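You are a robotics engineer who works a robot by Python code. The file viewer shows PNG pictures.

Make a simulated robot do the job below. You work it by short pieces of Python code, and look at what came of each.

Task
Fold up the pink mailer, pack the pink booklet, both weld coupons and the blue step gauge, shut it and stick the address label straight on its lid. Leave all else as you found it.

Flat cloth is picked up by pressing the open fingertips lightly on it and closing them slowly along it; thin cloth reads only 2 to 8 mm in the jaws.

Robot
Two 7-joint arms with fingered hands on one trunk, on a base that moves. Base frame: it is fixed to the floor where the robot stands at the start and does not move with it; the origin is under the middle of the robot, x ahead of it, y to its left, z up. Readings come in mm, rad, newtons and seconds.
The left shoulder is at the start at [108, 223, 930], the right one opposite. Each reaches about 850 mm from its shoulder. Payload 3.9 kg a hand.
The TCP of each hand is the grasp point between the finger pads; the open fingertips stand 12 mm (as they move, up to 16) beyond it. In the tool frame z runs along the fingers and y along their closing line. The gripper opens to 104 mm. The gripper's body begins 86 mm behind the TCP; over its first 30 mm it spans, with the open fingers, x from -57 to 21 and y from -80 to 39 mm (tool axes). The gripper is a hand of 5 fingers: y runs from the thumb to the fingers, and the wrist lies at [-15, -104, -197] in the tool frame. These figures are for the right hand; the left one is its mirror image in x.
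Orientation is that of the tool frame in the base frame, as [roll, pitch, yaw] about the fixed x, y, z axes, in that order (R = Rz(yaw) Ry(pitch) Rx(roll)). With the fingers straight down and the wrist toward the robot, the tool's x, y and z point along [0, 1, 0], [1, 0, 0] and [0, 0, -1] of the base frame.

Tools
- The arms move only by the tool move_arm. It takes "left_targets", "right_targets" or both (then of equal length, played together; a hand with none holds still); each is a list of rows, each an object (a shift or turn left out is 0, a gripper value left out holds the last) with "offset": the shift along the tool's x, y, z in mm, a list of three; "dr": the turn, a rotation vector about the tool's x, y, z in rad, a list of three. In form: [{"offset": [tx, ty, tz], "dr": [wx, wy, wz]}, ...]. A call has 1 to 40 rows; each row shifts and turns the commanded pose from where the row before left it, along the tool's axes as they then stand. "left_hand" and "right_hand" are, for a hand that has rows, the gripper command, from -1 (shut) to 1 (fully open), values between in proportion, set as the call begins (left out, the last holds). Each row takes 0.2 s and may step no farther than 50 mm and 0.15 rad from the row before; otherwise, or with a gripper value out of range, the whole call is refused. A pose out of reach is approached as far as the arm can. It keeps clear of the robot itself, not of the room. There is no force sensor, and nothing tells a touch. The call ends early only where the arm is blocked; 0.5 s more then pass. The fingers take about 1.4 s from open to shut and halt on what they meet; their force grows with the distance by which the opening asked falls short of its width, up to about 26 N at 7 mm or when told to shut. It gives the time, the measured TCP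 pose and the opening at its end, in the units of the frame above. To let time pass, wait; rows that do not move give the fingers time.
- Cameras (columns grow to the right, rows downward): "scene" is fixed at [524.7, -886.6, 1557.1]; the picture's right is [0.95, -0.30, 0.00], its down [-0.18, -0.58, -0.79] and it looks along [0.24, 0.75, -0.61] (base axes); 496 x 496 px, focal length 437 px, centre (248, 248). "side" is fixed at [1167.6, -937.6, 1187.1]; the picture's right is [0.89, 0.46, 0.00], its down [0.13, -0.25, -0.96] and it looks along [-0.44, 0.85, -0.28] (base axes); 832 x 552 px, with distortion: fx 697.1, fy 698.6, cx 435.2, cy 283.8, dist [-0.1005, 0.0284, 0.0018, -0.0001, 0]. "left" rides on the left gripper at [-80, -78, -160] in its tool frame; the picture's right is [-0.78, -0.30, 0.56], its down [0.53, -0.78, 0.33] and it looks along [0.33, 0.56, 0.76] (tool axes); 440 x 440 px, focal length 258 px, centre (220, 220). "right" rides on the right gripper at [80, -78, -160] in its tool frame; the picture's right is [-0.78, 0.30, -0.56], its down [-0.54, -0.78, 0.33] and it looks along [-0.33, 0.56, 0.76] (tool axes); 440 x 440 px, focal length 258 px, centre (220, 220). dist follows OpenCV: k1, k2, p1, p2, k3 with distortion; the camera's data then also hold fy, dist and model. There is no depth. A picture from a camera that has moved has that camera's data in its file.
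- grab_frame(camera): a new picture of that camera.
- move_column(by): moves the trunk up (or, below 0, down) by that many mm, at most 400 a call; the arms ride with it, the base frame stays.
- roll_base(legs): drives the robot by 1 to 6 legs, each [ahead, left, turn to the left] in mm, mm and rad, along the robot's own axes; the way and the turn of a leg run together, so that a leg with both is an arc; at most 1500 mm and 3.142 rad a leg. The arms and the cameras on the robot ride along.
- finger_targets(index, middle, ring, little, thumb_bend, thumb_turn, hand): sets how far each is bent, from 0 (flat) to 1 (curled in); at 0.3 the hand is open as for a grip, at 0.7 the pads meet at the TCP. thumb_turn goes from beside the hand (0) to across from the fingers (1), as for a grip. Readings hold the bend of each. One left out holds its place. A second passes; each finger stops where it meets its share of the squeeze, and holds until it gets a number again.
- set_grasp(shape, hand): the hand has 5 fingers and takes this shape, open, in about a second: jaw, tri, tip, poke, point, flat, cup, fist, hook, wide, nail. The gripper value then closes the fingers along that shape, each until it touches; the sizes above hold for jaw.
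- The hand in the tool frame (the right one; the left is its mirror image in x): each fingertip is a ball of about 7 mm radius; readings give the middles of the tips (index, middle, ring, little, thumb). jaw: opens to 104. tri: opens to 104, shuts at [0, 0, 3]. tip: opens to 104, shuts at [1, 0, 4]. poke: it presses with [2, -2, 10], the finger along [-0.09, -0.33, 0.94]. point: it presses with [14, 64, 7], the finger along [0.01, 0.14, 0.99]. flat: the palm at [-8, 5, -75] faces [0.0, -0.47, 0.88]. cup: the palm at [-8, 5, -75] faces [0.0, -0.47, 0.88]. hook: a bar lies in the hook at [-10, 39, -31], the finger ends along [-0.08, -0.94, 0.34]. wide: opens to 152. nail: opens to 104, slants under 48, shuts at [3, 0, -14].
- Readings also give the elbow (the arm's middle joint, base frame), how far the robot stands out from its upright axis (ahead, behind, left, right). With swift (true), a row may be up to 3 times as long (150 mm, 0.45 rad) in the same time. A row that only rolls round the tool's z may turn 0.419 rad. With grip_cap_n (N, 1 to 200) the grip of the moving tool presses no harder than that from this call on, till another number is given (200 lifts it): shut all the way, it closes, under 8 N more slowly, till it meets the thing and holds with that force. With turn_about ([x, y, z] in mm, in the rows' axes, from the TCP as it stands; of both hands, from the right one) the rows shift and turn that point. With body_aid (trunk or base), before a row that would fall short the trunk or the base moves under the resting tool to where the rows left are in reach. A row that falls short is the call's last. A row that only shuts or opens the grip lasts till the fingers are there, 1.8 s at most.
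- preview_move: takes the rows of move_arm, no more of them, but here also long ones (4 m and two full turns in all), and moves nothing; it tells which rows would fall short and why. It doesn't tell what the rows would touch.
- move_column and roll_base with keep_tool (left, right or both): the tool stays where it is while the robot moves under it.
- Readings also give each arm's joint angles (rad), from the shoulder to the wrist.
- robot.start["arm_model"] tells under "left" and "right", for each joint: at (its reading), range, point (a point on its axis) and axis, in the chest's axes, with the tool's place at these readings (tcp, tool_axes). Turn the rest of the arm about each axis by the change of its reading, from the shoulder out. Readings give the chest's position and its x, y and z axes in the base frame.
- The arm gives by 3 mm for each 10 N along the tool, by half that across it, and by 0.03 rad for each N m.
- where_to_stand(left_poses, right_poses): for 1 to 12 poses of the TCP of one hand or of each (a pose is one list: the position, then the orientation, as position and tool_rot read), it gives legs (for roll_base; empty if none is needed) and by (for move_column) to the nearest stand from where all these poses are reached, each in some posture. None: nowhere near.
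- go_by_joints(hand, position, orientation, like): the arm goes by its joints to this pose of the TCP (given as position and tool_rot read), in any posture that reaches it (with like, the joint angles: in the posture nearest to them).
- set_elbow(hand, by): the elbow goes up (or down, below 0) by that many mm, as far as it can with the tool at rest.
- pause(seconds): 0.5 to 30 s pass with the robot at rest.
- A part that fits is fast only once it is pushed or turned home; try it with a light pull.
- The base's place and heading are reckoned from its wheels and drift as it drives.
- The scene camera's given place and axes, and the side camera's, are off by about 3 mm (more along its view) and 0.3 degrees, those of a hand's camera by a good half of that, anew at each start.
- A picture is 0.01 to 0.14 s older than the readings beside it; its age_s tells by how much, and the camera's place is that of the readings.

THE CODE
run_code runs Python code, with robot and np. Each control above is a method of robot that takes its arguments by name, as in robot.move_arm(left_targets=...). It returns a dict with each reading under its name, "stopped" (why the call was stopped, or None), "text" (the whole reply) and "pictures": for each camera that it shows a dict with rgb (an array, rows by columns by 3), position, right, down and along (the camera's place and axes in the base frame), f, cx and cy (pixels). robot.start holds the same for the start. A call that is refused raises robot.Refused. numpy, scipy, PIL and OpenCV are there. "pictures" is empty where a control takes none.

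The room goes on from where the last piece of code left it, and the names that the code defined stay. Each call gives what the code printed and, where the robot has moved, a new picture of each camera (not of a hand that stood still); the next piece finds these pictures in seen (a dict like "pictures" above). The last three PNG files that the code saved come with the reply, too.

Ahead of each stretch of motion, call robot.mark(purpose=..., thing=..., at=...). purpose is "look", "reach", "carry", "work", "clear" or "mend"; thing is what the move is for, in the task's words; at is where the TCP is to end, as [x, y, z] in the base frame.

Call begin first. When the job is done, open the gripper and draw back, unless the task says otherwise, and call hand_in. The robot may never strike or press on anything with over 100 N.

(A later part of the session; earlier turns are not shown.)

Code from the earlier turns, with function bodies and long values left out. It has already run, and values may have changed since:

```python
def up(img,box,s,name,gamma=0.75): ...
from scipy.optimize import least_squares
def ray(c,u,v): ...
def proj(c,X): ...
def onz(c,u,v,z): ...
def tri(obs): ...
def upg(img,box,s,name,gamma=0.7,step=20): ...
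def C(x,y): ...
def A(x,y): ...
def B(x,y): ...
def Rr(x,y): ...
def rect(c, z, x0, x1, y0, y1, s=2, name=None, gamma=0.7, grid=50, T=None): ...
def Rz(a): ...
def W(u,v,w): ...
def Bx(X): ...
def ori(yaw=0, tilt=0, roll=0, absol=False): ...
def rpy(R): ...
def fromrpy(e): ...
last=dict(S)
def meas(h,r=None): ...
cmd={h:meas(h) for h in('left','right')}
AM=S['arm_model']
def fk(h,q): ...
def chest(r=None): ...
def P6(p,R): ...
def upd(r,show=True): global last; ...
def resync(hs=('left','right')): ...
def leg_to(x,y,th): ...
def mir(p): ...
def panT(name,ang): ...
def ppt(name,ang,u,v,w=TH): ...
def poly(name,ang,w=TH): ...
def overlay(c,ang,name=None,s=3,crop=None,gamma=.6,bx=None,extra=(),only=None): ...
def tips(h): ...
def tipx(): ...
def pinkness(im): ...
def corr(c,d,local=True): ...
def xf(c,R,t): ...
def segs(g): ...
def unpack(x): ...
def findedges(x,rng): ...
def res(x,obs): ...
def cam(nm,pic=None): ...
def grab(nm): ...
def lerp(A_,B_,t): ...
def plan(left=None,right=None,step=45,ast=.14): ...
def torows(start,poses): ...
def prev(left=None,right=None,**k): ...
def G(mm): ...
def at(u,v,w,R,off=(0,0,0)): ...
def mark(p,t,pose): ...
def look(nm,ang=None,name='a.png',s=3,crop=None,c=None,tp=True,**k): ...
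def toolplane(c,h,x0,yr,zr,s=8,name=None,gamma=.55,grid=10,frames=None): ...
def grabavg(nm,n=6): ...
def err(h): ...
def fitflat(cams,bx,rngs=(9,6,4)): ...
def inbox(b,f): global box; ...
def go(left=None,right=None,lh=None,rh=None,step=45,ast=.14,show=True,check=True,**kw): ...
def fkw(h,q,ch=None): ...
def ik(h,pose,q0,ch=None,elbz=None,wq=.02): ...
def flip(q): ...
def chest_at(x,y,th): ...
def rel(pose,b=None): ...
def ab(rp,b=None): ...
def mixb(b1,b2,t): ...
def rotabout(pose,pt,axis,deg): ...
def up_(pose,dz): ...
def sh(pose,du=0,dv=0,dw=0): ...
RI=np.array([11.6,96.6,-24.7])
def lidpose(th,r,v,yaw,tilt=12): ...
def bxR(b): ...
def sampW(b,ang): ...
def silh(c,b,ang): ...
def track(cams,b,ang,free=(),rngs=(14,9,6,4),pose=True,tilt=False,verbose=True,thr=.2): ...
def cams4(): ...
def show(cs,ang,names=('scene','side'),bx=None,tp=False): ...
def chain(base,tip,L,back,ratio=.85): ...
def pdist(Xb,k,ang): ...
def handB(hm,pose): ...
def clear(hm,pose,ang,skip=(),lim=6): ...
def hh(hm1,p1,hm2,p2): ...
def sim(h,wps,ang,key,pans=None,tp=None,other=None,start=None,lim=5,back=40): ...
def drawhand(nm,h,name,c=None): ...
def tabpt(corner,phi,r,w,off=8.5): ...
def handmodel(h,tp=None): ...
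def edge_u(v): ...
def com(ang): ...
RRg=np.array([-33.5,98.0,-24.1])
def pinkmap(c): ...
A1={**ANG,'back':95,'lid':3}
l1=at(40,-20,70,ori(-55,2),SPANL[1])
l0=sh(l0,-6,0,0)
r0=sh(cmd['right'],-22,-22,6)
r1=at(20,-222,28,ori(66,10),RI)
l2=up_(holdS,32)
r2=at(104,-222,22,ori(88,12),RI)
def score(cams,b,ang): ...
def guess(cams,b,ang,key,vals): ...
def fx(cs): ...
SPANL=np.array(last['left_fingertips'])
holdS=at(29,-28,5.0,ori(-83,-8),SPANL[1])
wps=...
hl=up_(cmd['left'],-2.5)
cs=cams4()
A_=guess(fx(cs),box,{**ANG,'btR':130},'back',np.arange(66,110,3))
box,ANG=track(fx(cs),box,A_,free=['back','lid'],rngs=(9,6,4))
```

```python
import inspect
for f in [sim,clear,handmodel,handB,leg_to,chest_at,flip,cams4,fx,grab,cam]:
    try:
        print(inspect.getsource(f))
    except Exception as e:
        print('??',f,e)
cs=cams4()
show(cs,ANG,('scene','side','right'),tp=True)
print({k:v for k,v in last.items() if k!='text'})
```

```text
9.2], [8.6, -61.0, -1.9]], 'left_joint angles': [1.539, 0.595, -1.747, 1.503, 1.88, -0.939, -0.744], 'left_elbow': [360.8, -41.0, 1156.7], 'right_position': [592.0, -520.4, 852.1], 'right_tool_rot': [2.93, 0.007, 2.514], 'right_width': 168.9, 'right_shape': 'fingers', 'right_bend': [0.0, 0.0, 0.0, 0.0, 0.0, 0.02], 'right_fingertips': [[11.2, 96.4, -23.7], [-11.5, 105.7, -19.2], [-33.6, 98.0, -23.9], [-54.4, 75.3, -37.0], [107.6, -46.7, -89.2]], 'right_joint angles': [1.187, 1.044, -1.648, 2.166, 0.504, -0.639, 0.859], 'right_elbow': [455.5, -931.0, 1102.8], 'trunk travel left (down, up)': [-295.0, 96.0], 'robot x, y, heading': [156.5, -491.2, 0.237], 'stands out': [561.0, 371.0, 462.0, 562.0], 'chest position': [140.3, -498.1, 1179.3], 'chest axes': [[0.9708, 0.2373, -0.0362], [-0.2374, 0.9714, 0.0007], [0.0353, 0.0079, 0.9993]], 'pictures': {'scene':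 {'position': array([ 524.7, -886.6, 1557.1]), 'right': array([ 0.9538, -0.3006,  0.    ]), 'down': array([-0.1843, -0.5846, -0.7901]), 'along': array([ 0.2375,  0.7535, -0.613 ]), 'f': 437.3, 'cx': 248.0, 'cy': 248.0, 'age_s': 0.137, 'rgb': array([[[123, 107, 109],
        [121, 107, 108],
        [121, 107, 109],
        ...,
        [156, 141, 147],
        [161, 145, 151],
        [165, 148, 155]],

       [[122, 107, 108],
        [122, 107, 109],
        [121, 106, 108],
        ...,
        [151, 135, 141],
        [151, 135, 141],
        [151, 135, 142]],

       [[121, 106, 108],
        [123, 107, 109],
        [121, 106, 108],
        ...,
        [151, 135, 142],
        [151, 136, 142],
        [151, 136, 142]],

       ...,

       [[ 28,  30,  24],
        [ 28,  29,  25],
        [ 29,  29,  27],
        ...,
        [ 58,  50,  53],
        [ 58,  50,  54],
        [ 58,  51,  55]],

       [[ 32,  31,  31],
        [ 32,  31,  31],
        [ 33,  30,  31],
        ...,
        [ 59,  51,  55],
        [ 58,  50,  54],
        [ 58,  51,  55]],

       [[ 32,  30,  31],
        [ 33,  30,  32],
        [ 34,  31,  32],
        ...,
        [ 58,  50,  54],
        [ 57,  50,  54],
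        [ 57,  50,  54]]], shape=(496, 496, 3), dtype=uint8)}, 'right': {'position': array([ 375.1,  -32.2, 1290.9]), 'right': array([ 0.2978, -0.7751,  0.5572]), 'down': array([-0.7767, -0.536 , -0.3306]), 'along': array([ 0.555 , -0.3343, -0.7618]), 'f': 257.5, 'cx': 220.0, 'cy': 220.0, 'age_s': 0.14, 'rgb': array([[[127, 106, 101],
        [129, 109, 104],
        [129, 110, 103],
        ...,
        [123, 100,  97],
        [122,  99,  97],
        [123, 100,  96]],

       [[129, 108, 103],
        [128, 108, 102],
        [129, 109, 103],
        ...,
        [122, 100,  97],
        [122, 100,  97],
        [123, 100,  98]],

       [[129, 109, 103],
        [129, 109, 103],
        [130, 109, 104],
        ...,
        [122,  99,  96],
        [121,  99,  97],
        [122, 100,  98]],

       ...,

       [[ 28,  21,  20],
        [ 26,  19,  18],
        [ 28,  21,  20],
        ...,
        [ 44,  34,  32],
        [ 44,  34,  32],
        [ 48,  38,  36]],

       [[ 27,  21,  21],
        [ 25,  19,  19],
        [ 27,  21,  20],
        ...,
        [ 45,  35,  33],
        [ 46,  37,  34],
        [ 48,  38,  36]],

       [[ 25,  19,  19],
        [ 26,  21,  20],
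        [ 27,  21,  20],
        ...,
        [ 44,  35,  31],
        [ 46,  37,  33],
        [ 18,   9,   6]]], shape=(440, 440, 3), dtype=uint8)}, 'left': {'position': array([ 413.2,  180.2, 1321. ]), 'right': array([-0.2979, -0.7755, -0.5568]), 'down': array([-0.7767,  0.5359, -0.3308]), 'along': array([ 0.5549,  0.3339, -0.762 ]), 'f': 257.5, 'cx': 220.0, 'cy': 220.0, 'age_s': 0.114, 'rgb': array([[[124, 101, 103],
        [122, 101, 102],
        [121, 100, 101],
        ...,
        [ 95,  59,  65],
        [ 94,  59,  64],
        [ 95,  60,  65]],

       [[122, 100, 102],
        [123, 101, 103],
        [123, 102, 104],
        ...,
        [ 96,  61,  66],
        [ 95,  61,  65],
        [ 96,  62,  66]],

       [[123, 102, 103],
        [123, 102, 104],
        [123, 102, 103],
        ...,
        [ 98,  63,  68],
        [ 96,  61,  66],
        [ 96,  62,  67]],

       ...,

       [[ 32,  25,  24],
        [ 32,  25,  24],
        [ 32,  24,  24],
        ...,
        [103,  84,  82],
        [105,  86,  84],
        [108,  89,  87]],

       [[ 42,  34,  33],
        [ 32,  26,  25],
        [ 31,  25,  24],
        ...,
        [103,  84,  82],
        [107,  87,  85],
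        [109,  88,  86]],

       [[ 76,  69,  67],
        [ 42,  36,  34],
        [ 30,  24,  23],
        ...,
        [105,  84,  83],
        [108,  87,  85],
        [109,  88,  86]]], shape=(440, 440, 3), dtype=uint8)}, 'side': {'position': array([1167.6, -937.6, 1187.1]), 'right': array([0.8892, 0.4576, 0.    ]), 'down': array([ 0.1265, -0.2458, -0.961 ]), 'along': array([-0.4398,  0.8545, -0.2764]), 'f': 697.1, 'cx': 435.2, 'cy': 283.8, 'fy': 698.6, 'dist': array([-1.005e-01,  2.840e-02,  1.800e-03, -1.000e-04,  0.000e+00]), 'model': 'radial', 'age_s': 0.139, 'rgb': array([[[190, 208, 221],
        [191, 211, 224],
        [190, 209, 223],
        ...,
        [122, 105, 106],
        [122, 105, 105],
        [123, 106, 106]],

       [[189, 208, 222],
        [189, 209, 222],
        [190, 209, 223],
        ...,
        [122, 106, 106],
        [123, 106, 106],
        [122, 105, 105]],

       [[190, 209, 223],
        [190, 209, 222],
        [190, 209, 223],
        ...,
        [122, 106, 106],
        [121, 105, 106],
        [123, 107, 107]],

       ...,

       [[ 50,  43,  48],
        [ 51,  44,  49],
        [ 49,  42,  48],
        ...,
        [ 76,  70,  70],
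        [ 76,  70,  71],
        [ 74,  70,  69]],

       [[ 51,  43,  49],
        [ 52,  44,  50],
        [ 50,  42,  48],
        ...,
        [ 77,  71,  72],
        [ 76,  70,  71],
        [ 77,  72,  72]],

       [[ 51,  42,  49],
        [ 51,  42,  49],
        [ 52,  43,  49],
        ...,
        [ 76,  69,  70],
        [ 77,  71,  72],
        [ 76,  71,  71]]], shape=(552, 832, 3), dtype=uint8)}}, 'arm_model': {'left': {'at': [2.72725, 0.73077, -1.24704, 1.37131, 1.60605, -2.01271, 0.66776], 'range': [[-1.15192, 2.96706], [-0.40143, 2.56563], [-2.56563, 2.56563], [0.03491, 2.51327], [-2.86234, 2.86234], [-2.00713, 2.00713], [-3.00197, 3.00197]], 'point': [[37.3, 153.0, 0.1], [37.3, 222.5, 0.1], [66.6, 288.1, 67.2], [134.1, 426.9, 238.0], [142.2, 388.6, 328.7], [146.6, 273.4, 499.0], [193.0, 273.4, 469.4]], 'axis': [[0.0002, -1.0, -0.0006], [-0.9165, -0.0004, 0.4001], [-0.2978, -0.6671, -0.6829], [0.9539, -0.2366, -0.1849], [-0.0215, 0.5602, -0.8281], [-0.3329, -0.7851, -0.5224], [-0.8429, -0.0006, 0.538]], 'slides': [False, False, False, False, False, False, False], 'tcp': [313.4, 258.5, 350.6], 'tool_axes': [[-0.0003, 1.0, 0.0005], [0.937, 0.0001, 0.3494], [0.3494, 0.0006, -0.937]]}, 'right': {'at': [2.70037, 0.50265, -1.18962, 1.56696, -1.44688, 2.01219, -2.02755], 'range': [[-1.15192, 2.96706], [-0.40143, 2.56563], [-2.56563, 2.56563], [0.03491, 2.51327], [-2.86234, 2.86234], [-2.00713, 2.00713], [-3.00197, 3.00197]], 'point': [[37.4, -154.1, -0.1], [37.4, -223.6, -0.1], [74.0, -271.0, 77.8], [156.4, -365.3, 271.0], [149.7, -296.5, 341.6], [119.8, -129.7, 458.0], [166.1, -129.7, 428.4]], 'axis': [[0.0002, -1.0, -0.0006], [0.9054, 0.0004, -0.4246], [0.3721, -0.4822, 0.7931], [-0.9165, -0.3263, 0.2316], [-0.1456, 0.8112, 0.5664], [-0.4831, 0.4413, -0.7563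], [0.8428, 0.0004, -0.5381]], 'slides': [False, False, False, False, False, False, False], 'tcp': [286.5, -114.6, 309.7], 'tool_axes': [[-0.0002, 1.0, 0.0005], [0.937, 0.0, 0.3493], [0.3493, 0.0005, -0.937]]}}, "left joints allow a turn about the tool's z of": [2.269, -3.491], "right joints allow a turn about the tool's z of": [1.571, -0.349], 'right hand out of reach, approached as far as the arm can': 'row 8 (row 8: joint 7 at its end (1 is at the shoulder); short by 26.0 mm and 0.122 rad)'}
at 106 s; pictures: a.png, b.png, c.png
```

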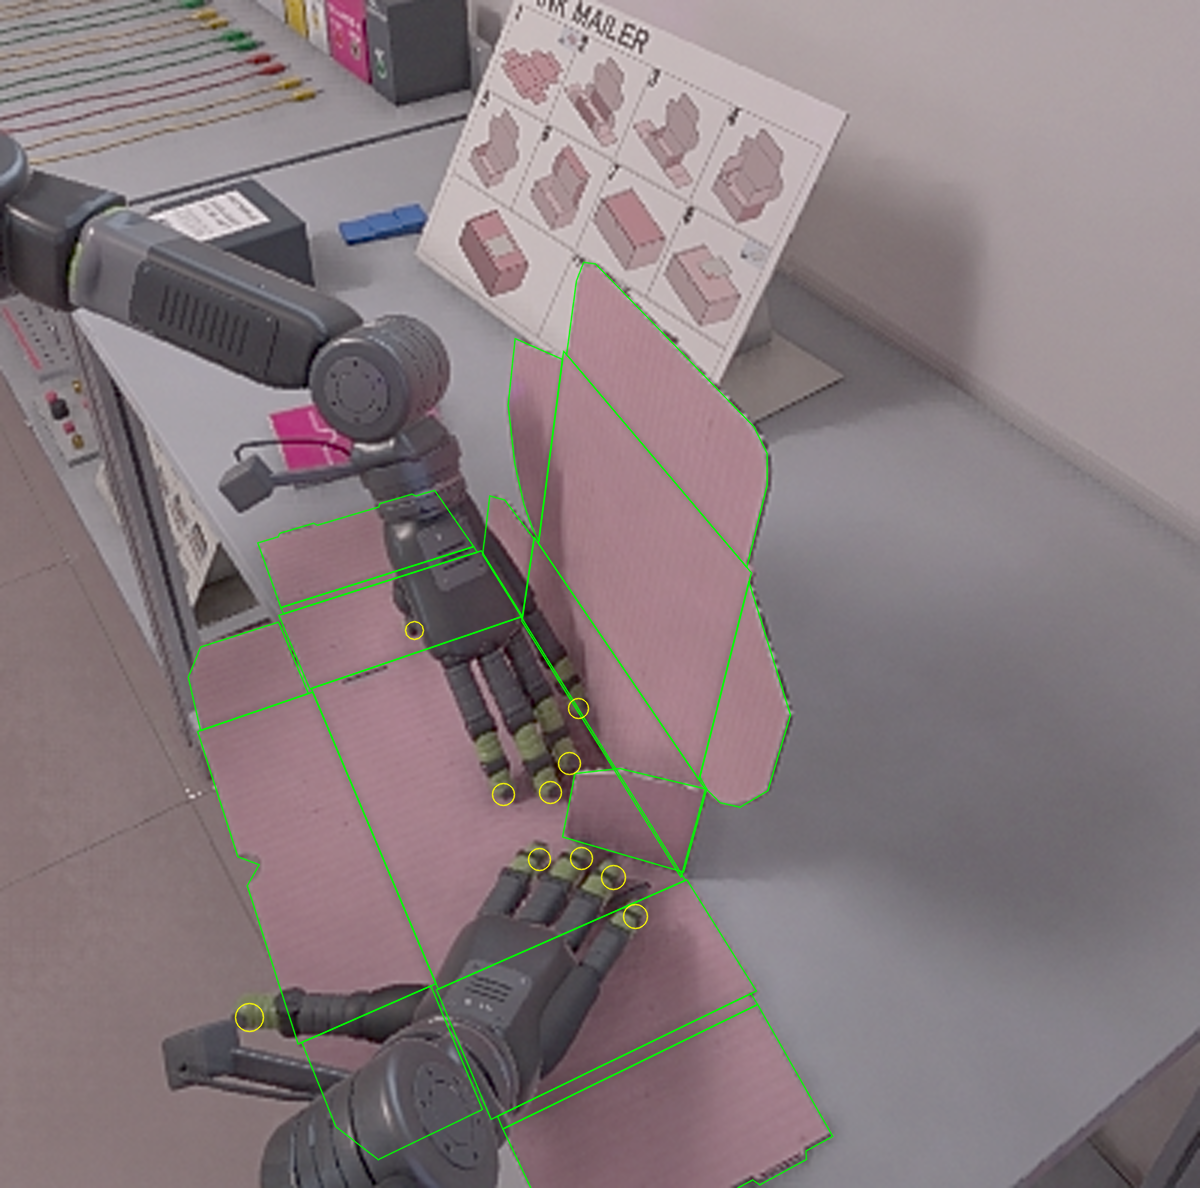

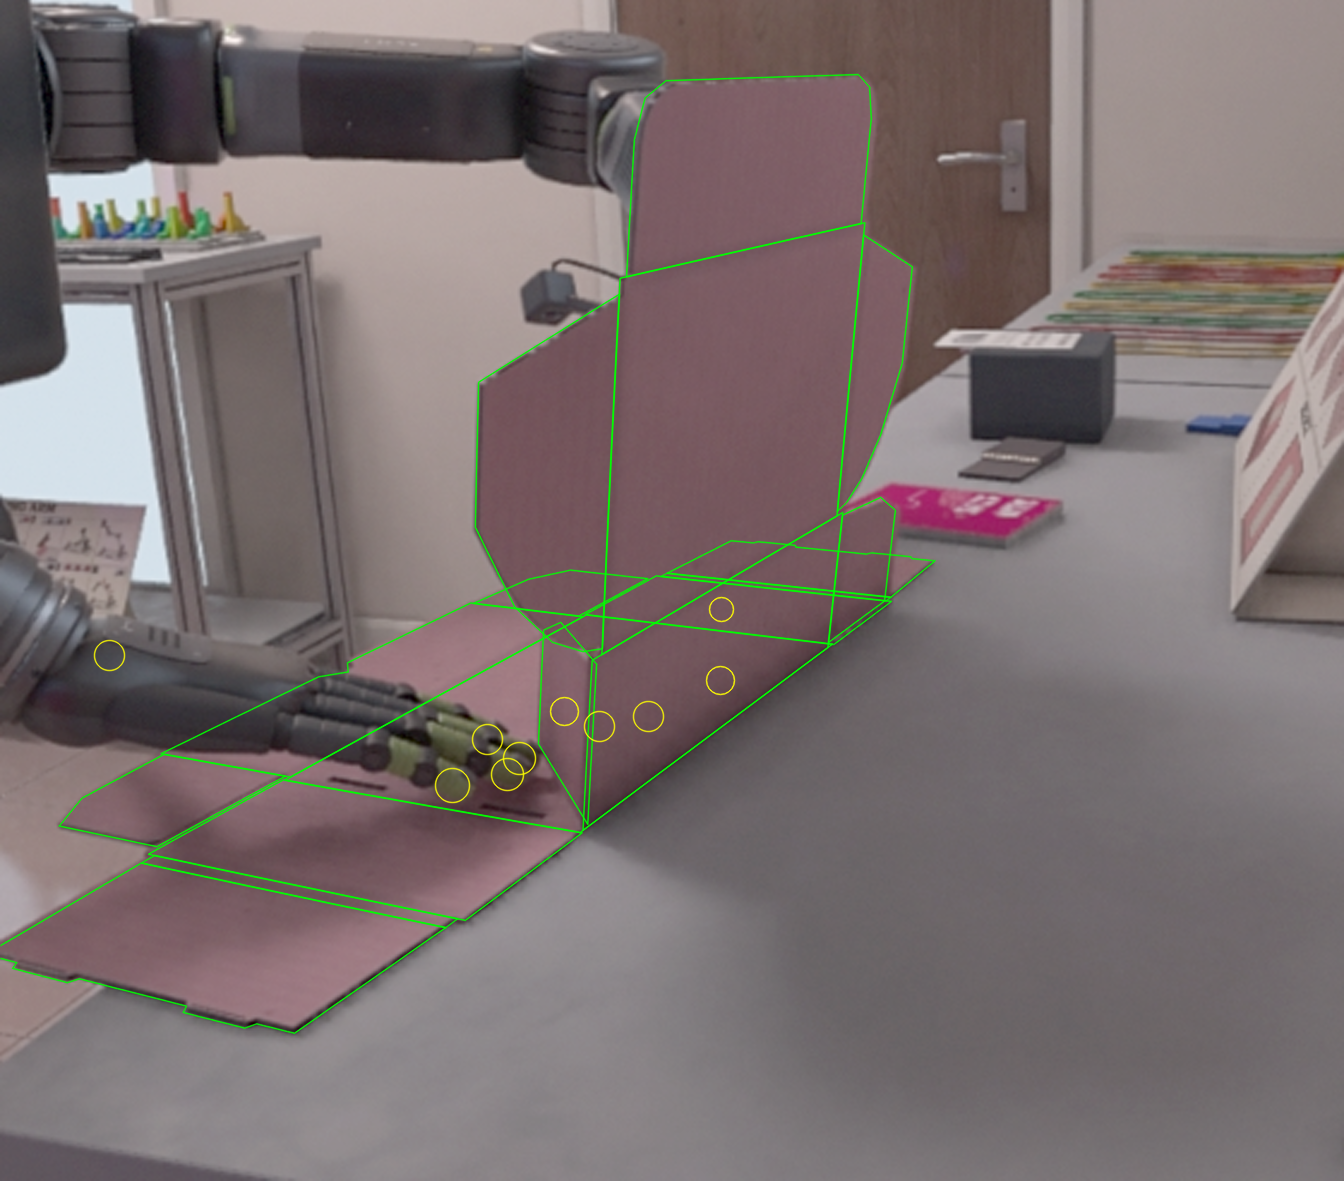

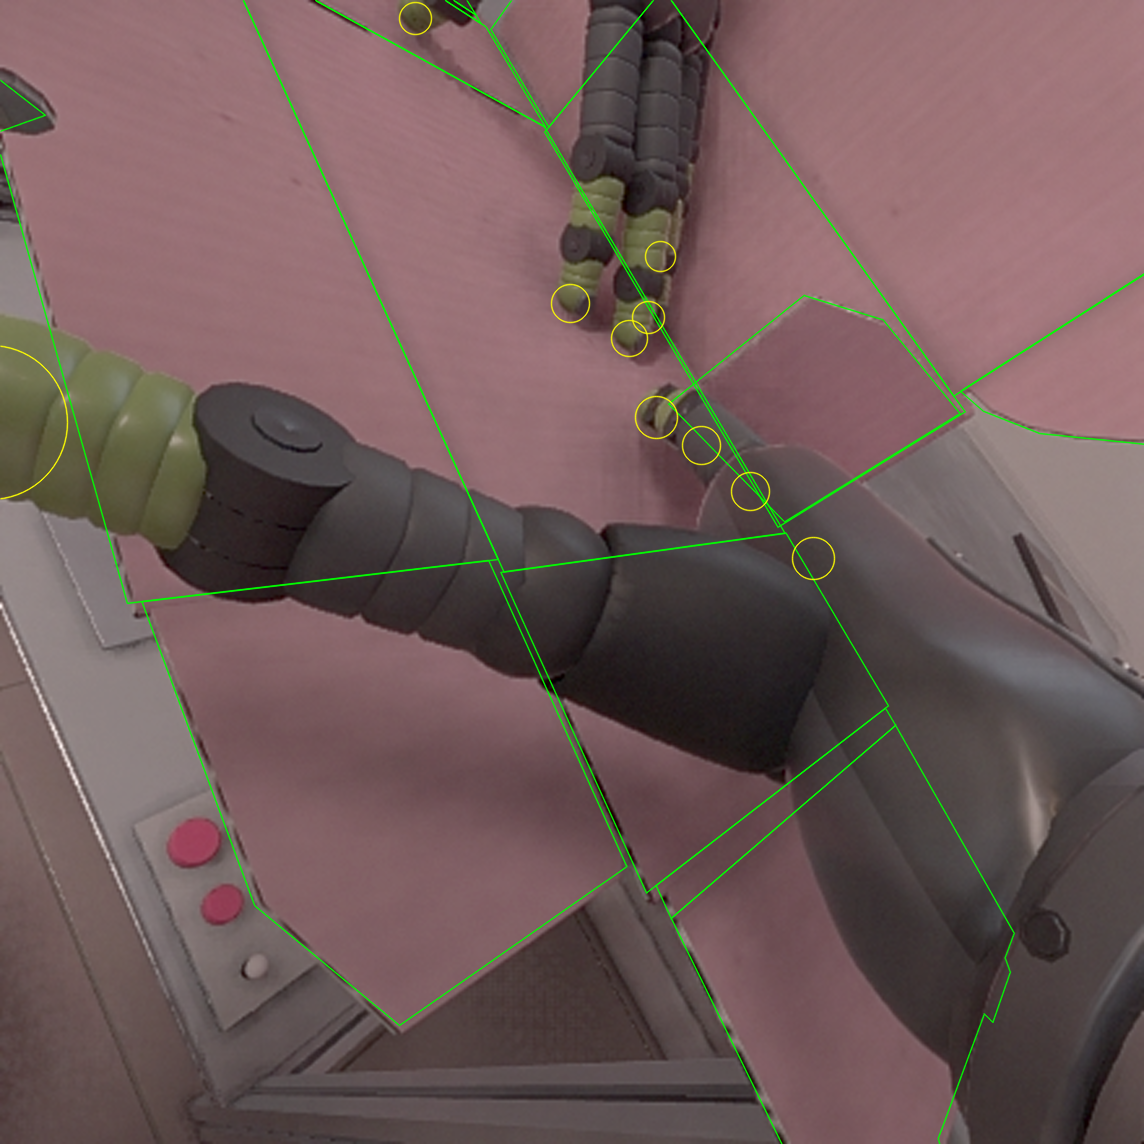

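```python
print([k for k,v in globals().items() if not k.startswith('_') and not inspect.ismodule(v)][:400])
print(last.keys())
```

```text
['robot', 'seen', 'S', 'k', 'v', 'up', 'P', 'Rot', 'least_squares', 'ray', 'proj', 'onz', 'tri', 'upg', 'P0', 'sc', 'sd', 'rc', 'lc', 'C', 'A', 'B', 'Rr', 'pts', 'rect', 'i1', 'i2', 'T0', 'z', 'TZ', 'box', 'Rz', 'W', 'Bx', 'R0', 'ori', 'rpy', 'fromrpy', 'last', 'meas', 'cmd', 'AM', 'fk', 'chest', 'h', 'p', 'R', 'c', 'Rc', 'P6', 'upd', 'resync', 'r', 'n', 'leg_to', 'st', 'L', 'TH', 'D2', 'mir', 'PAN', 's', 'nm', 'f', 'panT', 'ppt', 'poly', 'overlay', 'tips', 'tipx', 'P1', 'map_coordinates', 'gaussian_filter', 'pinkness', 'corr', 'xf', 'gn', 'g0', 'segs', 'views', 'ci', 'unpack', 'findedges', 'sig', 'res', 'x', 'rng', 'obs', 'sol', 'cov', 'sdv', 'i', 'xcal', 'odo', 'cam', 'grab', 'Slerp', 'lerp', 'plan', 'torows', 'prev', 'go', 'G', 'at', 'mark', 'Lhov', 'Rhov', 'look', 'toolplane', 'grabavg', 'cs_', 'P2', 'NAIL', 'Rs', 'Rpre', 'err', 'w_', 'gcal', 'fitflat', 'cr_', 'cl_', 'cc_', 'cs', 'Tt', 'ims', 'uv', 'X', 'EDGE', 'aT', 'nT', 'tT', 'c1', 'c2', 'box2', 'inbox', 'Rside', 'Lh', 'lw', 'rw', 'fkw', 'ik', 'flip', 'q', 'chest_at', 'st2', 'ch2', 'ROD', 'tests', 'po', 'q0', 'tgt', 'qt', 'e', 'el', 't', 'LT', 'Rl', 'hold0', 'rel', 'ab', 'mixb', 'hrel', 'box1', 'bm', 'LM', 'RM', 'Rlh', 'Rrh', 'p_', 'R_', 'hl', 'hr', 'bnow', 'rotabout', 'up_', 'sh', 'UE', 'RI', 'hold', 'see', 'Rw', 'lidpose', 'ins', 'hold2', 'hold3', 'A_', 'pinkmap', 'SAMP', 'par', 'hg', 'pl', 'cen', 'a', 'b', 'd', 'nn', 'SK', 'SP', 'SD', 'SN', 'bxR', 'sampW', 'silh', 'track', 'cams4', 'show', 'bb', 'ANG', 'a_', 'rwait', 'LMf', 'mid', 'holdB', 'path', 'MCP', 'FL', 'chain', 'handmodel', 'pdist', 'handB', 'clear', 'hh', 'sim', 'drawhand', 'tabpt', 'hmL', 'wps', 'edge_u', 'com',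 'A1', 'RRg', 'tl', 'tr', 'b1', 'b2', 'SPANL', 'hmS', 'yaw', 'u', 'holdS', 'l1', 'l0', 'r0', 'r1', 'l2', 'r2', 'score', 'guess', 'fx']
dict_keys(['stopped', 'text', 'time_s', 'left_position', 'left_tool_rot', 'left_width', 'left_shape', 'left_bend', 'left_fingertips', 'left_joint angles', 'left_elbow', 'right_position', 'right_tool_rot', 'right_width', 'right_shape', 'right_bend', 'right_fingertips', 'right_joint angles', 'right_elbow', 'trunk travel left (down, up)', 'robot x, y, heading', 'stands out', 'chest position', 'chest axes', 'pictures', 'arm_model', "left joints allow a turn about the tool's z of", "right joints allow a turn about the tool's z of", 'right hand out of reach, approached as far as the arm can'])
at 106 s; pictures: none, as the robot has not moved
```

```python
for k in ['pictures','arm_model']: last.pop(k,None)
def fwpt(th,r,v,off=8.5):
    t=np.radians(th); return (-77.5-r*np.cos(t)-off*np.sin(t),v,1+r*np.sin(t)-off*np.cos(t))
hmL=handmodel('left'); 
print(Bx(tips('left')).round(1)); print(Bx(tips('right')).round(1))
A0={**ANG,'btR':90}
for yaw,tilt in((55,25),(60,30)):
    Rf=ori(yaw,tilt)
    w1=sh(cmd['right'],-30,-45,8)
    w2=at(-150,-95,32,ori(yaw,(12+tilt)/2),RRg)
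    w3=at(-170,-65,8,Rf,RRg)
    w4=at(-168,-55,-17,Rf,RRg)
    w5=at(-138,-45,-17,Rf,RRg)
    arc=[at(*fwpt(th,58,-45),ori(yaw,tilt-(tilt-12)*th/130),RRg) for th in (0,20,40,60,80,100,115,128)]
    wps=[w1,w2,w3,w4,w5]+arc
    print(yaw,tilt)
    sim('right',wps[:4],A0,None,other=(hmL,cmd['left']))
    a=sim('right',wps[4:],A0,'front',pans=['front','ftR'],other=(hmL,cmd['left']),start=w4)
    prev(right=wps)
print(clear(hmL,cmd['left'],{**A0,'front':133},lim=25))
```

```text
[[  3.6 -20.9   7.8]
 [ 30.5 -32.1   7.8]
 [ 49.5 -19.4  10.7]
 [ 71.2  11.2  20.3]
 [  2.4 134.7   9.2]]
[[   2.5  -78.6   15.9]
 [  25.7  -87.4   13.6]
 [  35.4 -109.    16.8]
 [  32.6 -141.3   25. ]
 [-174.3 -119.9   49.2]]
55 25
0 None None None {'btR': (-7.6, 'middle3')} (93, 'middle3', 'middle3')
1 None None None {} (159, 'ring3', 'index3')
2 None None None {} (165, 'ring3', 'index3')
3 None None None {'front': (4.0, 'little3')} (162, 'ring3', 'index3')
0 front 2.5 (np.float64(0.1), 'front', 'little1') {} (131, 'ring3', 'index3')
1 front 10.0 (np.float64(0.0), 'front', 'little1') {} (128, 'ring3', 'index3')
2 front 26.0 (np.float64(0.4), 'front', 'little2') {} (127, 'ring3', 'index3')
3 front 44.5 (np.float64(0.4), 'front', 'little3') {} (120, 'ring3', 'index2')
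4 front 64.0 (np.float64(0.1), 'front', 'little3') {} (108, 'ring3', 'index2')
5 front 83.0 (np.float64(0.1), 'front', 'little3') {} (93, 'ring3', 'index2')
6 front 101.5 (np.float64(0.6), 'front', 'little3') {} (76, 'ring3', 'index2')
7 front 115.0 (np.float64(0.1), 'front', 'ring3') {} (63, 'ring3', 'index2')
8 front 128.0 (np.float64(0.1), 'front', 'ring3') {} (52, 'ring3', 'index2')
18 rows: right hand would fall short: row 6 (row 6: joint 4 at its end (1 is at the shoulder); short by 40.0 mm and 0.052 rad; another posture of the arm reaches the last pose; with body_aid the robot looks for a place from which the rows are in reach)
right fingertips at the last pose, as now bent (base frame): [[536.0, -400.0, 930.0], [560.0, -400.0, 928.0], [576.0, -418.0, 931.0], [585.0, -450.0, 939.0], [382.0, -497.0, 964.0]]
60 30
0 None None None {'btR': (-7.6, 'middle3')} (93, 'middle3', 'middle3')
1 None None None {} (159, 'ring3', 'index3')
2 None None None {'front': (3.9, 'little3')} (165, 'ring3', 'index3')
3 None None None {'front': (1.2, 'little3')} (162, 'ring3', 'index3')
0 front 0 (np.float64(0.8), 'front', 'little1') {} (131, 'ring3', 'index3')
1 front 7.0 (np.float64(0.4), 'front', 'little1') {} (128, 'ring3', 'index3')
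2 front 25.0 (np.float64(0.4), 'front', 'little2') {} (127, 'ring3', 'index3')
3 front 45.0 (np.float64(0.1), 'front', 'little3') {} (120, 'ring3', 'index2')
4 front 66.0 (np.float64(0.1), 'front', 'little3') {} (108, 'ring3', 'index2')
5 front 85.5 (np.float64(0.2), 'front', 'little3') {} (93, 'ring3', 'index2')
6 front 104.0 (np.float64(0.6), 'front', 'little3') {} (76, 'ring3', 'index2')
7 front 117.0 (np.float64(0.6), 'front', 'little3') {} (63, 'ring3', 'index2')
8 front 128.0 (np.float64(0.1), 'front', 'ring3') {} (52, 'ring3', 'index2')
18 rows: every row is in reach
right fingertips at the last pose, as now bent (base frame): [[534.0, -404.0, 930.0], [558.0, -402.0, 928.0], [576.0, -418.0, 931.0], [587.0, -449.0, 939.0], [389.0, -513.0, 963.0]]
{'base': (-4.0, 'middle3'), 'front': (10.0, 'thumb1'), 'back': (0.4, 'little3'), 'lid': (23.3, 'palm'), 'ftL': (13.7, 'thumb1'), 'outL': (-1.9, 'thumb3'), 'table': (-2.0, 'middle3')}
at 106 s; pictures: scene, side
```

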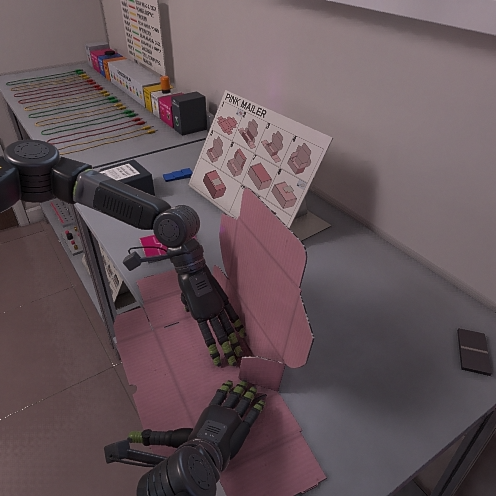

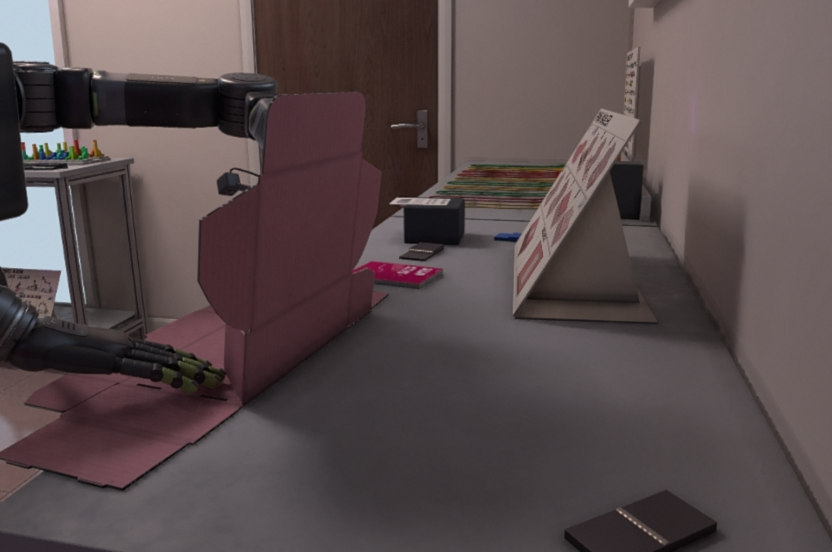

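```python
yaw,tilt=60,30; Rf=ori(yaw,tilt)
w1=sh(cmd['right'],-30,-45,8)
w2=at(-150,-85,34,ori(yaw,22),RRg)
w3=at(-178,-50,10,Rf,RRg)
w4=at(-176,-35,-19,Rf,RRg)
w5=at(-138,-22,-19,Rf,RRg)
sim('right',[w1,w2,w3,w4,w5],A0,None,other=(hmL,cmd['left']))
prev(right=[w1,w2,w3,w4,w5])
mark('reach','front wall of the pink mailer',w5)
go(right=[w1,w2,w3,w4,w5],step=[25,45,40,30,30])
cs=cams4()
ANG=guess(fx(cs),box,ANG,'btR',np.arange(70,125,3))
box_,A_=track(fx(cs),box,ANG,free=['back','lid','front','btR'])
show(cs,A_,('scene','side','right'),bx=box_,tp=True)
```

```text
0 None None None {'btR': (-7.6, 'middle3')} (93, 'middle3', 'middle3')
1 None None None {} (155, 'ring3', 'index2')
2 None None None {} (170, 'ring3', 'index3')
3 None None None {} (168, 'ring3', 'index3')
4 None None None {'front': (2.8, 'little1')} (129, 'little3', 'index3')
10 rows: every row is in reach
right fingertips at the last pose, as now bent (base frame): [[442.0, -395.0, 858.0], [467.0, -392.0, 859.0], [484.0, -409.0, 860.0], [495.0, -441.0, 859.0], [297.0, -507.0, 843.0]]
t 108.5 stopped: None
left box [ 1.2 73.8  1.2] err(box) [-1.2 -1.4  2.4] rot 1.0 w 141.6 q [ 1.53  0.59 -1.75  1.5   1.88 -0.94 -0.75] elb [ 361.  -42. 1155.]
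right box [-216.  -146.   -27.7] err(box) [-12.6 -77.7  61.2] rot 8.2 w 168.9 q [ 0.74  1.3  -1.61  2.51 -0.17 -0.44  1.04] elb [ 374. -988. 1099.]
time_s: 108.5
left_position: [610.7, -291.0, 880.7]
left_tool_rot: [-3.017, -0.002, 0.297]
left_width: 141.6
left_shape: fingers
left_bend: [0.03, 0.0, 0.01, 0.08, 0.32, 1.0]
left_fingertips: [[-11.2, 93.9, -20.5], [12.9, 107.8, -20.9], [33.5, 95.7, -22.2], [60.9, 69.4, -28.8], [10.1, -61.2, -0.9]]
left_joint angles: [1.534, 0.593, -1.747, 1.499, 1.88, -0.937, -0.749]
left_elbow: [361.0, -41.7, 1154.7]
right_position: [429.4, -541.2, 851.8]
right_tool_rot: [2.76, 0.001, 2.762]
right_width: 168.9
right_shape: fingers
right_bend: [0.0, 0.0, 0.0, 0.0, 0.0, 0.02]
right_fingertips: [[11.2, 96.4, -2
Traceback (most recent call last):
  File "code54", line 10, in <module>
    go(right=[w1,w2,w3,w4,w5],step=[25,45,40,30,30])
    ~~^^^^^^^^^^^^^^^^^^^^^^^^^^^^^^^^^^^^^^^^^^^^^^
  File "code21", line 17, in go
    print(r['text'][:600]); resync(list(pl)); raise RuntimeError('stopped/short: '+str(r['stopped']))
                                              ^^^^^^^^^^^^^^^^^^^^^^^^^^^^^^^^^^^^^^^^^^^^^^^^^^^^^^^
RuntimeError: stopped/short: None
at 109 s; pictures: scene, right, side
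```

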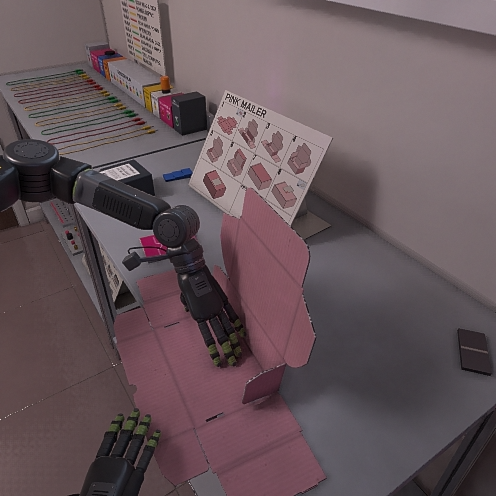

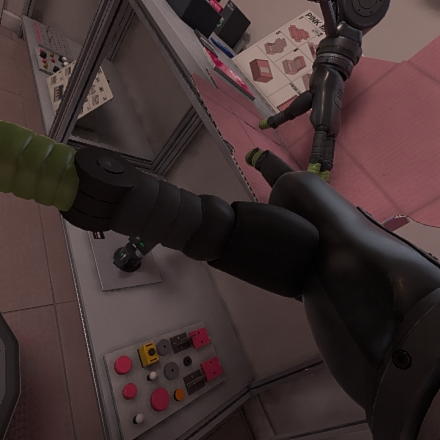

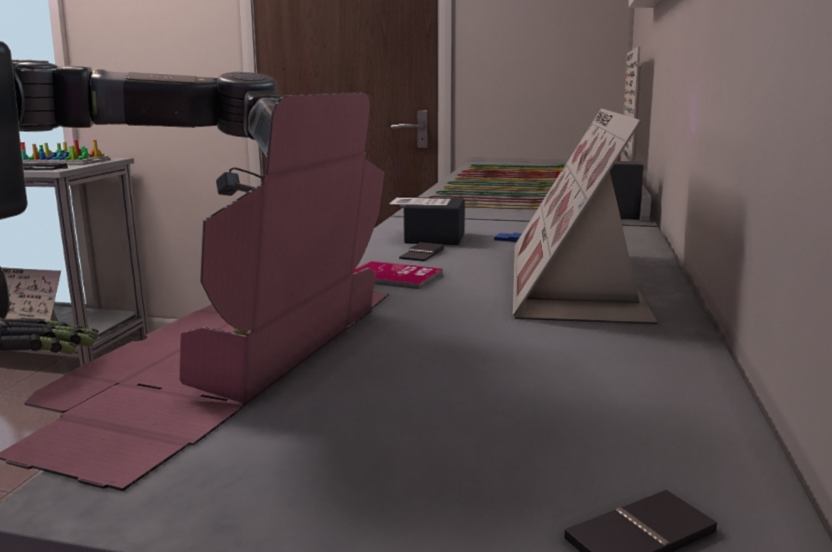

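```python
print(last['text'][-900:])
cs=cams4()
ANG=guess(fx(cs),box,ANG,'btR',np.arange(70,125,3))
box_,A_=track(fx(cs),box,ANG,free=['back','lid','front','btR'])
show(cs,A_,('scene','side'),bx=box_,tp=True)
print(Bx(tips('right')).round(1))
q0=np.array(last['right_joint angles'])
for yaw,tilt in((60,30),(70,30),(60,40),(70,40),(75,30),(80,30)):
    Rf=ori(yaw,tilt); o=[]
    for pt in((-178,-50,10),(-176,-35,-19),(-138,-22,-19),fwpt(45,58,-22),fwpt(90,58,-22)):
        q,e,el=ik('right',at(*pt,Rf,RRg),q0); o.append((round(q[3],2),round(e,1)))
    print(yaw,tilt,o)
```

```text
bow: [361.0, -41.7, 1154.7]
right_position: [429.4, -541.2, 851.8]
right_tool_rot: [2.76, 0.001, 2.762]
right_width: 168.9
right_shape: fingers
right_bend: [0.0, 0.0, 0.0, 0.0, 0.0, 0.02]
right_fingertips: [[11.2, 96.4, -23.7], [-11.5, 105.7, -19.2], [-33.6, 98.0, -23.9], [-54.4, 75.3, -37.0], [107.6, -46.7, -89.2]]
right_joint angles: [0.744, 1.299, -1.609, 2.506, -0.169, -0.443, 1.038]
right_elbow: [374.3, -988.4, 1098.6]
right hand out of reach, approached as far as the arm can: row 7 (row 7: joint 4 at its end (1 is at the shoulder); short by 8.0 mm and 0.017 rad)
right joints allow a turn about the tool's z of: [0.0, -0.698]
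trunk travel left (down, up): [-295.0, 96.0]
robot x, y, heading: [156.6, -491.2, 0.237]
stands out: [561.0, 370.0, 462.0, 596.0]
chest position: [138.9, -497.5, 1180.8]
chest axes: [[0.9708, 0.2374, -0.0343], [-0.2375, 0.9714, 0.0008], [0.0335, 0.0074, 0.9994]]
track n 235 med 0.45 pose [ 621.  -363.7    8.7] tilt  {'back': (80.4, 0.5), 'lid': (0.8, 0.7), 'front': (1.5, 0.4), 'btR': (70.0, 25.0)}
[[-184.8  -70.8   30.2]
 [-160.   -73.4   29.5]
 [-145.5  -92.3   31. ]
 [-140.7 -125.2   34.7]
 [-347.6 -157.4   37.6]]
60 30 [(np.float64(2.4), np.float64(0.0)), (np.float64(2.3), np.float64(0.0)), (np.float64(2.23), np.float64(0.0)), (np.float64(2.37), np.float64(0.0)), (np.float64(2.34), np.float64(0.0))]
70 30 [(np.float64(2.33), np.float64(0.0)), (np.float64(2.24), np.float64(0.0)), (np.float64(2.16), np.float64(0.0)), (np.float64(2.28), np.float64(0.0)), (np.float64(2.23), np.float64(0.0))]
60 40 [(np.float64(2.25), np.float64(0.0)), (np.float64(2.14), np.float64(0.0)), (np.float64(2.08), np.float64(0.0)), (np.float64(2.24), np.float64(0.0)), (np.float64(2.22), np.float64(0.0))]
70 40 [(np.float64(2.19), np.float64(0.0)), (np.float64(2.09), np.float64(0.0)), (np.float64(2.02), np.float64(0.0)), (np.float64(2.16), np.float64(0.0)), (np.float64(2.13), np.float64(0.0))]
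75 30 [(np.float64(2.28), np.float64(0.0)), (np.float64(2.19), np.float64(0.0)), (np.float64(2.11), np.float64(0.0)), (np.float64(2.23), np.float64(0.0)), (np.float64(2.17), np.float64(0.0))]
80 30 [(np.float64(2.23), np.float64(0.0)), (np.float64(2.15), np.float64(0.0)), (np.float64(2.06), np.float64(0.0)), (np.float64(2.17), np.float64(0.0)), (np.float64(2.1), np.float64(0.0))]
at 109 s; pictures: a.png, b.png
```

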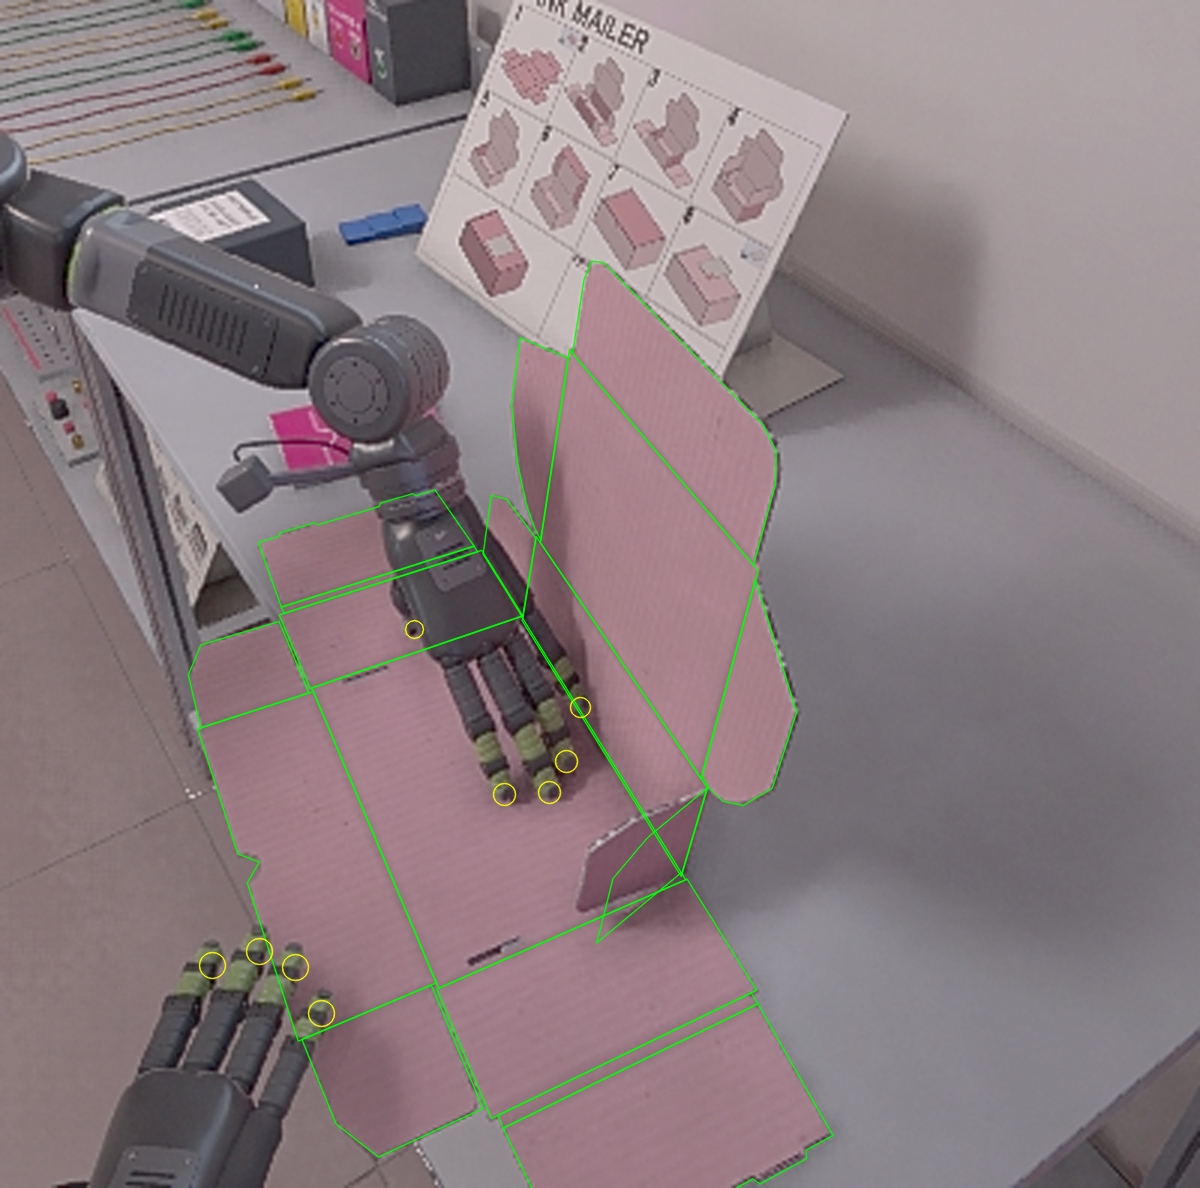

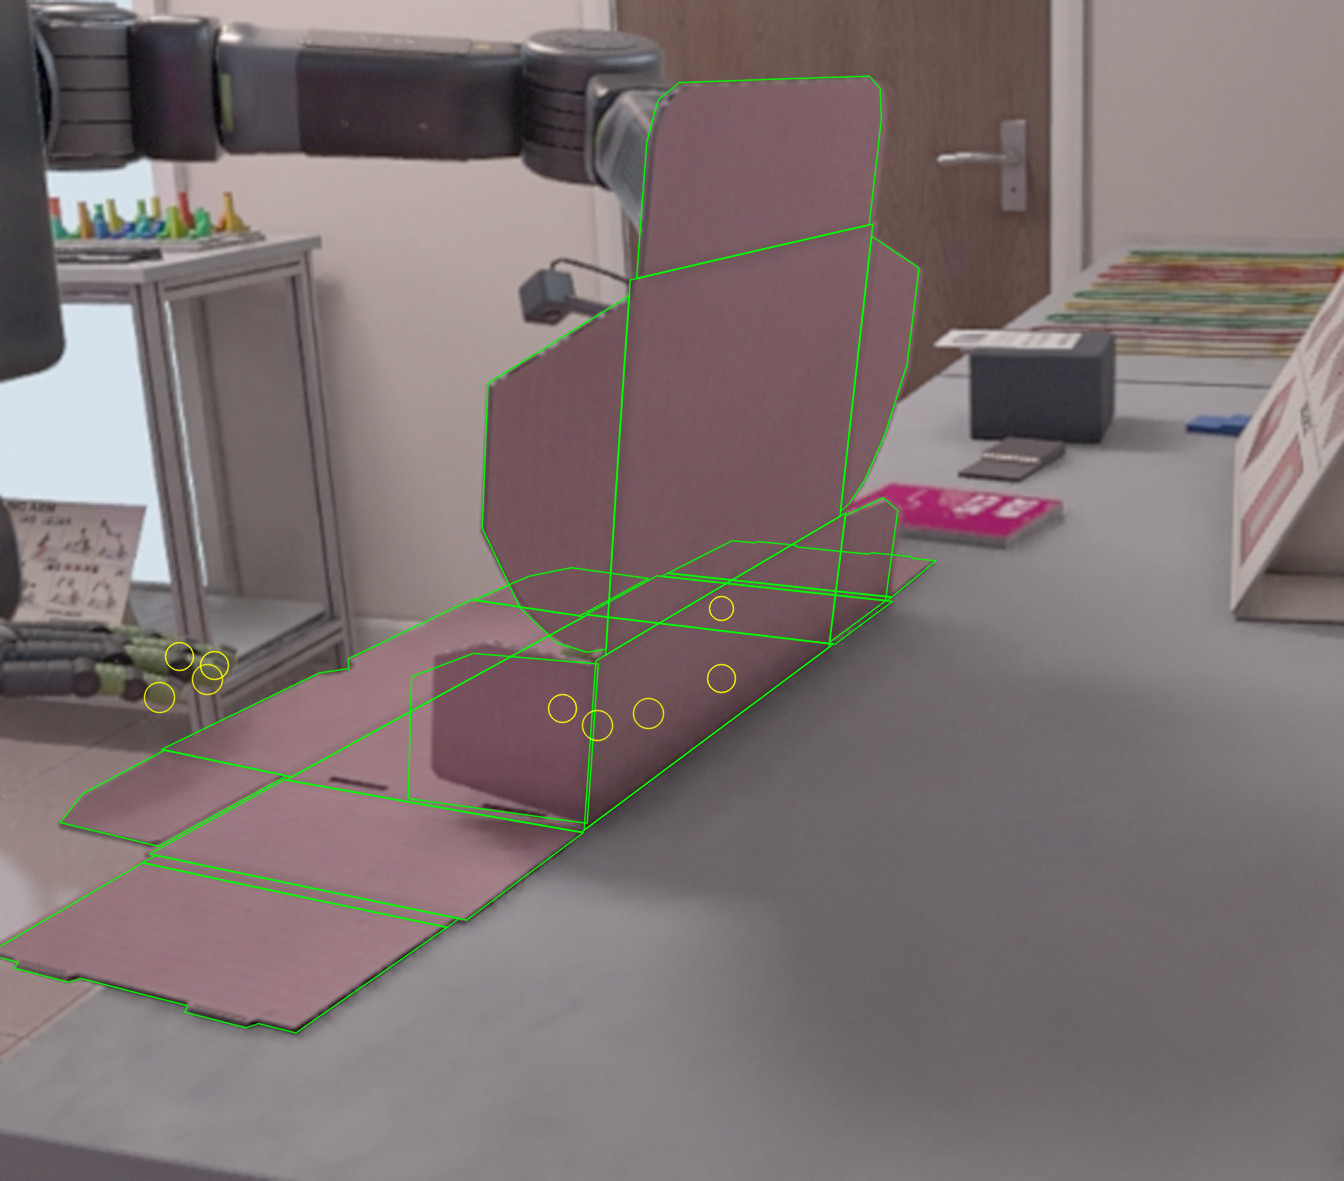

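```python
CROP={'scene':((50,100,450,496),3),'side':((0,60,560,552),2.4),'right':((0,0,440,440),2.6),'left':((0,0,440,440),2.6)}
def px(nm,x,y):
    c,s=CROP[nm]; return np.array([c[0]+(x+.5)/s-.5,c[1]+(y+.5)/s-.5])
def fitang(cs,ang,keys,obs,b=None):
    # obs: (cam, x, y, panel, u, v)
    def f(x):
        a={**ang,**dict(zip(keys,x))}; return np.concatenate([proj(cs[n],W(*ppt(p,a,u,v,1))[None])[0]-px(n,X,Y) for n,X,Y,p,u,v in obs])
    s=least_squares(f,[ang.get(k,0) for k in keys]); print(dict(zip(keys,s.x.round(1))),s.fun.round(1)); return {**ang,**dict(zip(keys,map(float,s.x)))}
box=box_; ANG={**A_,'front':0,'btR':90}
ANG=fitang(cs,ANG,['btR'],[('scene',581,911,'btR',80.5,-191.5),('scene',587,851,'btR',136,-191.5),('side',434,657,'btR',136,-191.5)])
r=robot.grab_frame(camera='right'); print([k for k in r if k!='pictures'])
def qcheck(h,wps,q0=None):
    q=np.array(last[h+'_joint angles'] if q0 is None else q0); lo,hi=np.array(AM[h]['range']).T; o=[]
    for w in wps:
        q,e,el=ik(h,w,q); m=np.minimum(q-lo,hi-q); o.append('j%d %.2f e%.0f'%(m.argmin()+1,m.min(),e))
    print(h,o); return q
yaw,tilt=62,38; Rf=ori(yaw,tilt)
w3=at(-180,-55,12,Rf,RRg)
w4=at(-178,-35,-21,Rf,RRg)
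w5=at(-136,-22,-21,Rf,RRg)
arc=[at(*fwpt(th,57,-22),ori(yaw,tilt-(tilt-18)*max(0,th-40)/90),RRg) for th in (0,20,40,60,80,100,115,128)]
sim('right',[w3,w4,w5],ANG,None,other=(hmL,cmd['left']))
sim('right',arc,ANG,'front',pans=['front','ftR'],other=(hmL,cmd['left']),start=w5)
qcheck('right',[w3,w4,w5]+arc)
prev(right=[w3,w4,w5]+arc)
```

```text
{'btR': np.float64(86.4)} [-2.4  1.3  0.6 -0.2 -0.  -0.1]
['stopped', 'text', 'taken']
0 None None None {} (172, 'ring3', 'index3')
1 None None None {} (170, 'ring3', 'index3')
2 None None None {} (127, 'little3', 'index3')
0 front 3.0 (np.float64(0.6), 'front', 'ring2') {} (123, 'little3', 'index3')
1 front 20.0 (np.float64(0.4), 'front', 'ring3') {} (121, 'little3', 'index3')
2 front 41.0 (np.float64(0.0), 'front', 'little3') {} (114, 'ring3', 'index2')
3 front 65.0 (np.float64(0.4), 'front', 'little3') {} (101, 'ring3', 'index1')
4 front 86.0 (np.float64(0.0), 'front', 'little3') {} (85, 'ring3', 'index1')
5 front 105.5 (np.float64(0.3), 'front', 'little3') {} (67, 'ring3', 'index1')
6 front 119.0 (np.float64(0.5), 'front', 'little3') {} (53, 'ring3', 'index1')
7 front 129.5 (np.float64(0.0), 'front', 'little3') {} (41, 'ring3', 'index1')
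right ['j4 0.23 e0', 'j4 0.35 e0', 'j4 0.42 e0', 'j4 0.38 e0', 'j4 0.31 e0', 'j4 0.27 e0', 'j4 0.20 e0', 'j4 0.17 e0', 'j4 0.18 e0', 'j4 0.21 e0', 'j4 0.24 e0']
13 rows: every row is in reach
right fingertips at the last pose, as now bent (base frame): [[534.0, -377.0, 930.0], [558.0, -374.0, 929.0], [576.0, -390.0, 931.0], [588.0, -422.0, 936.0], [392.0, -494.0, 948.0]]
at 109 s; pictures: scene, side
```

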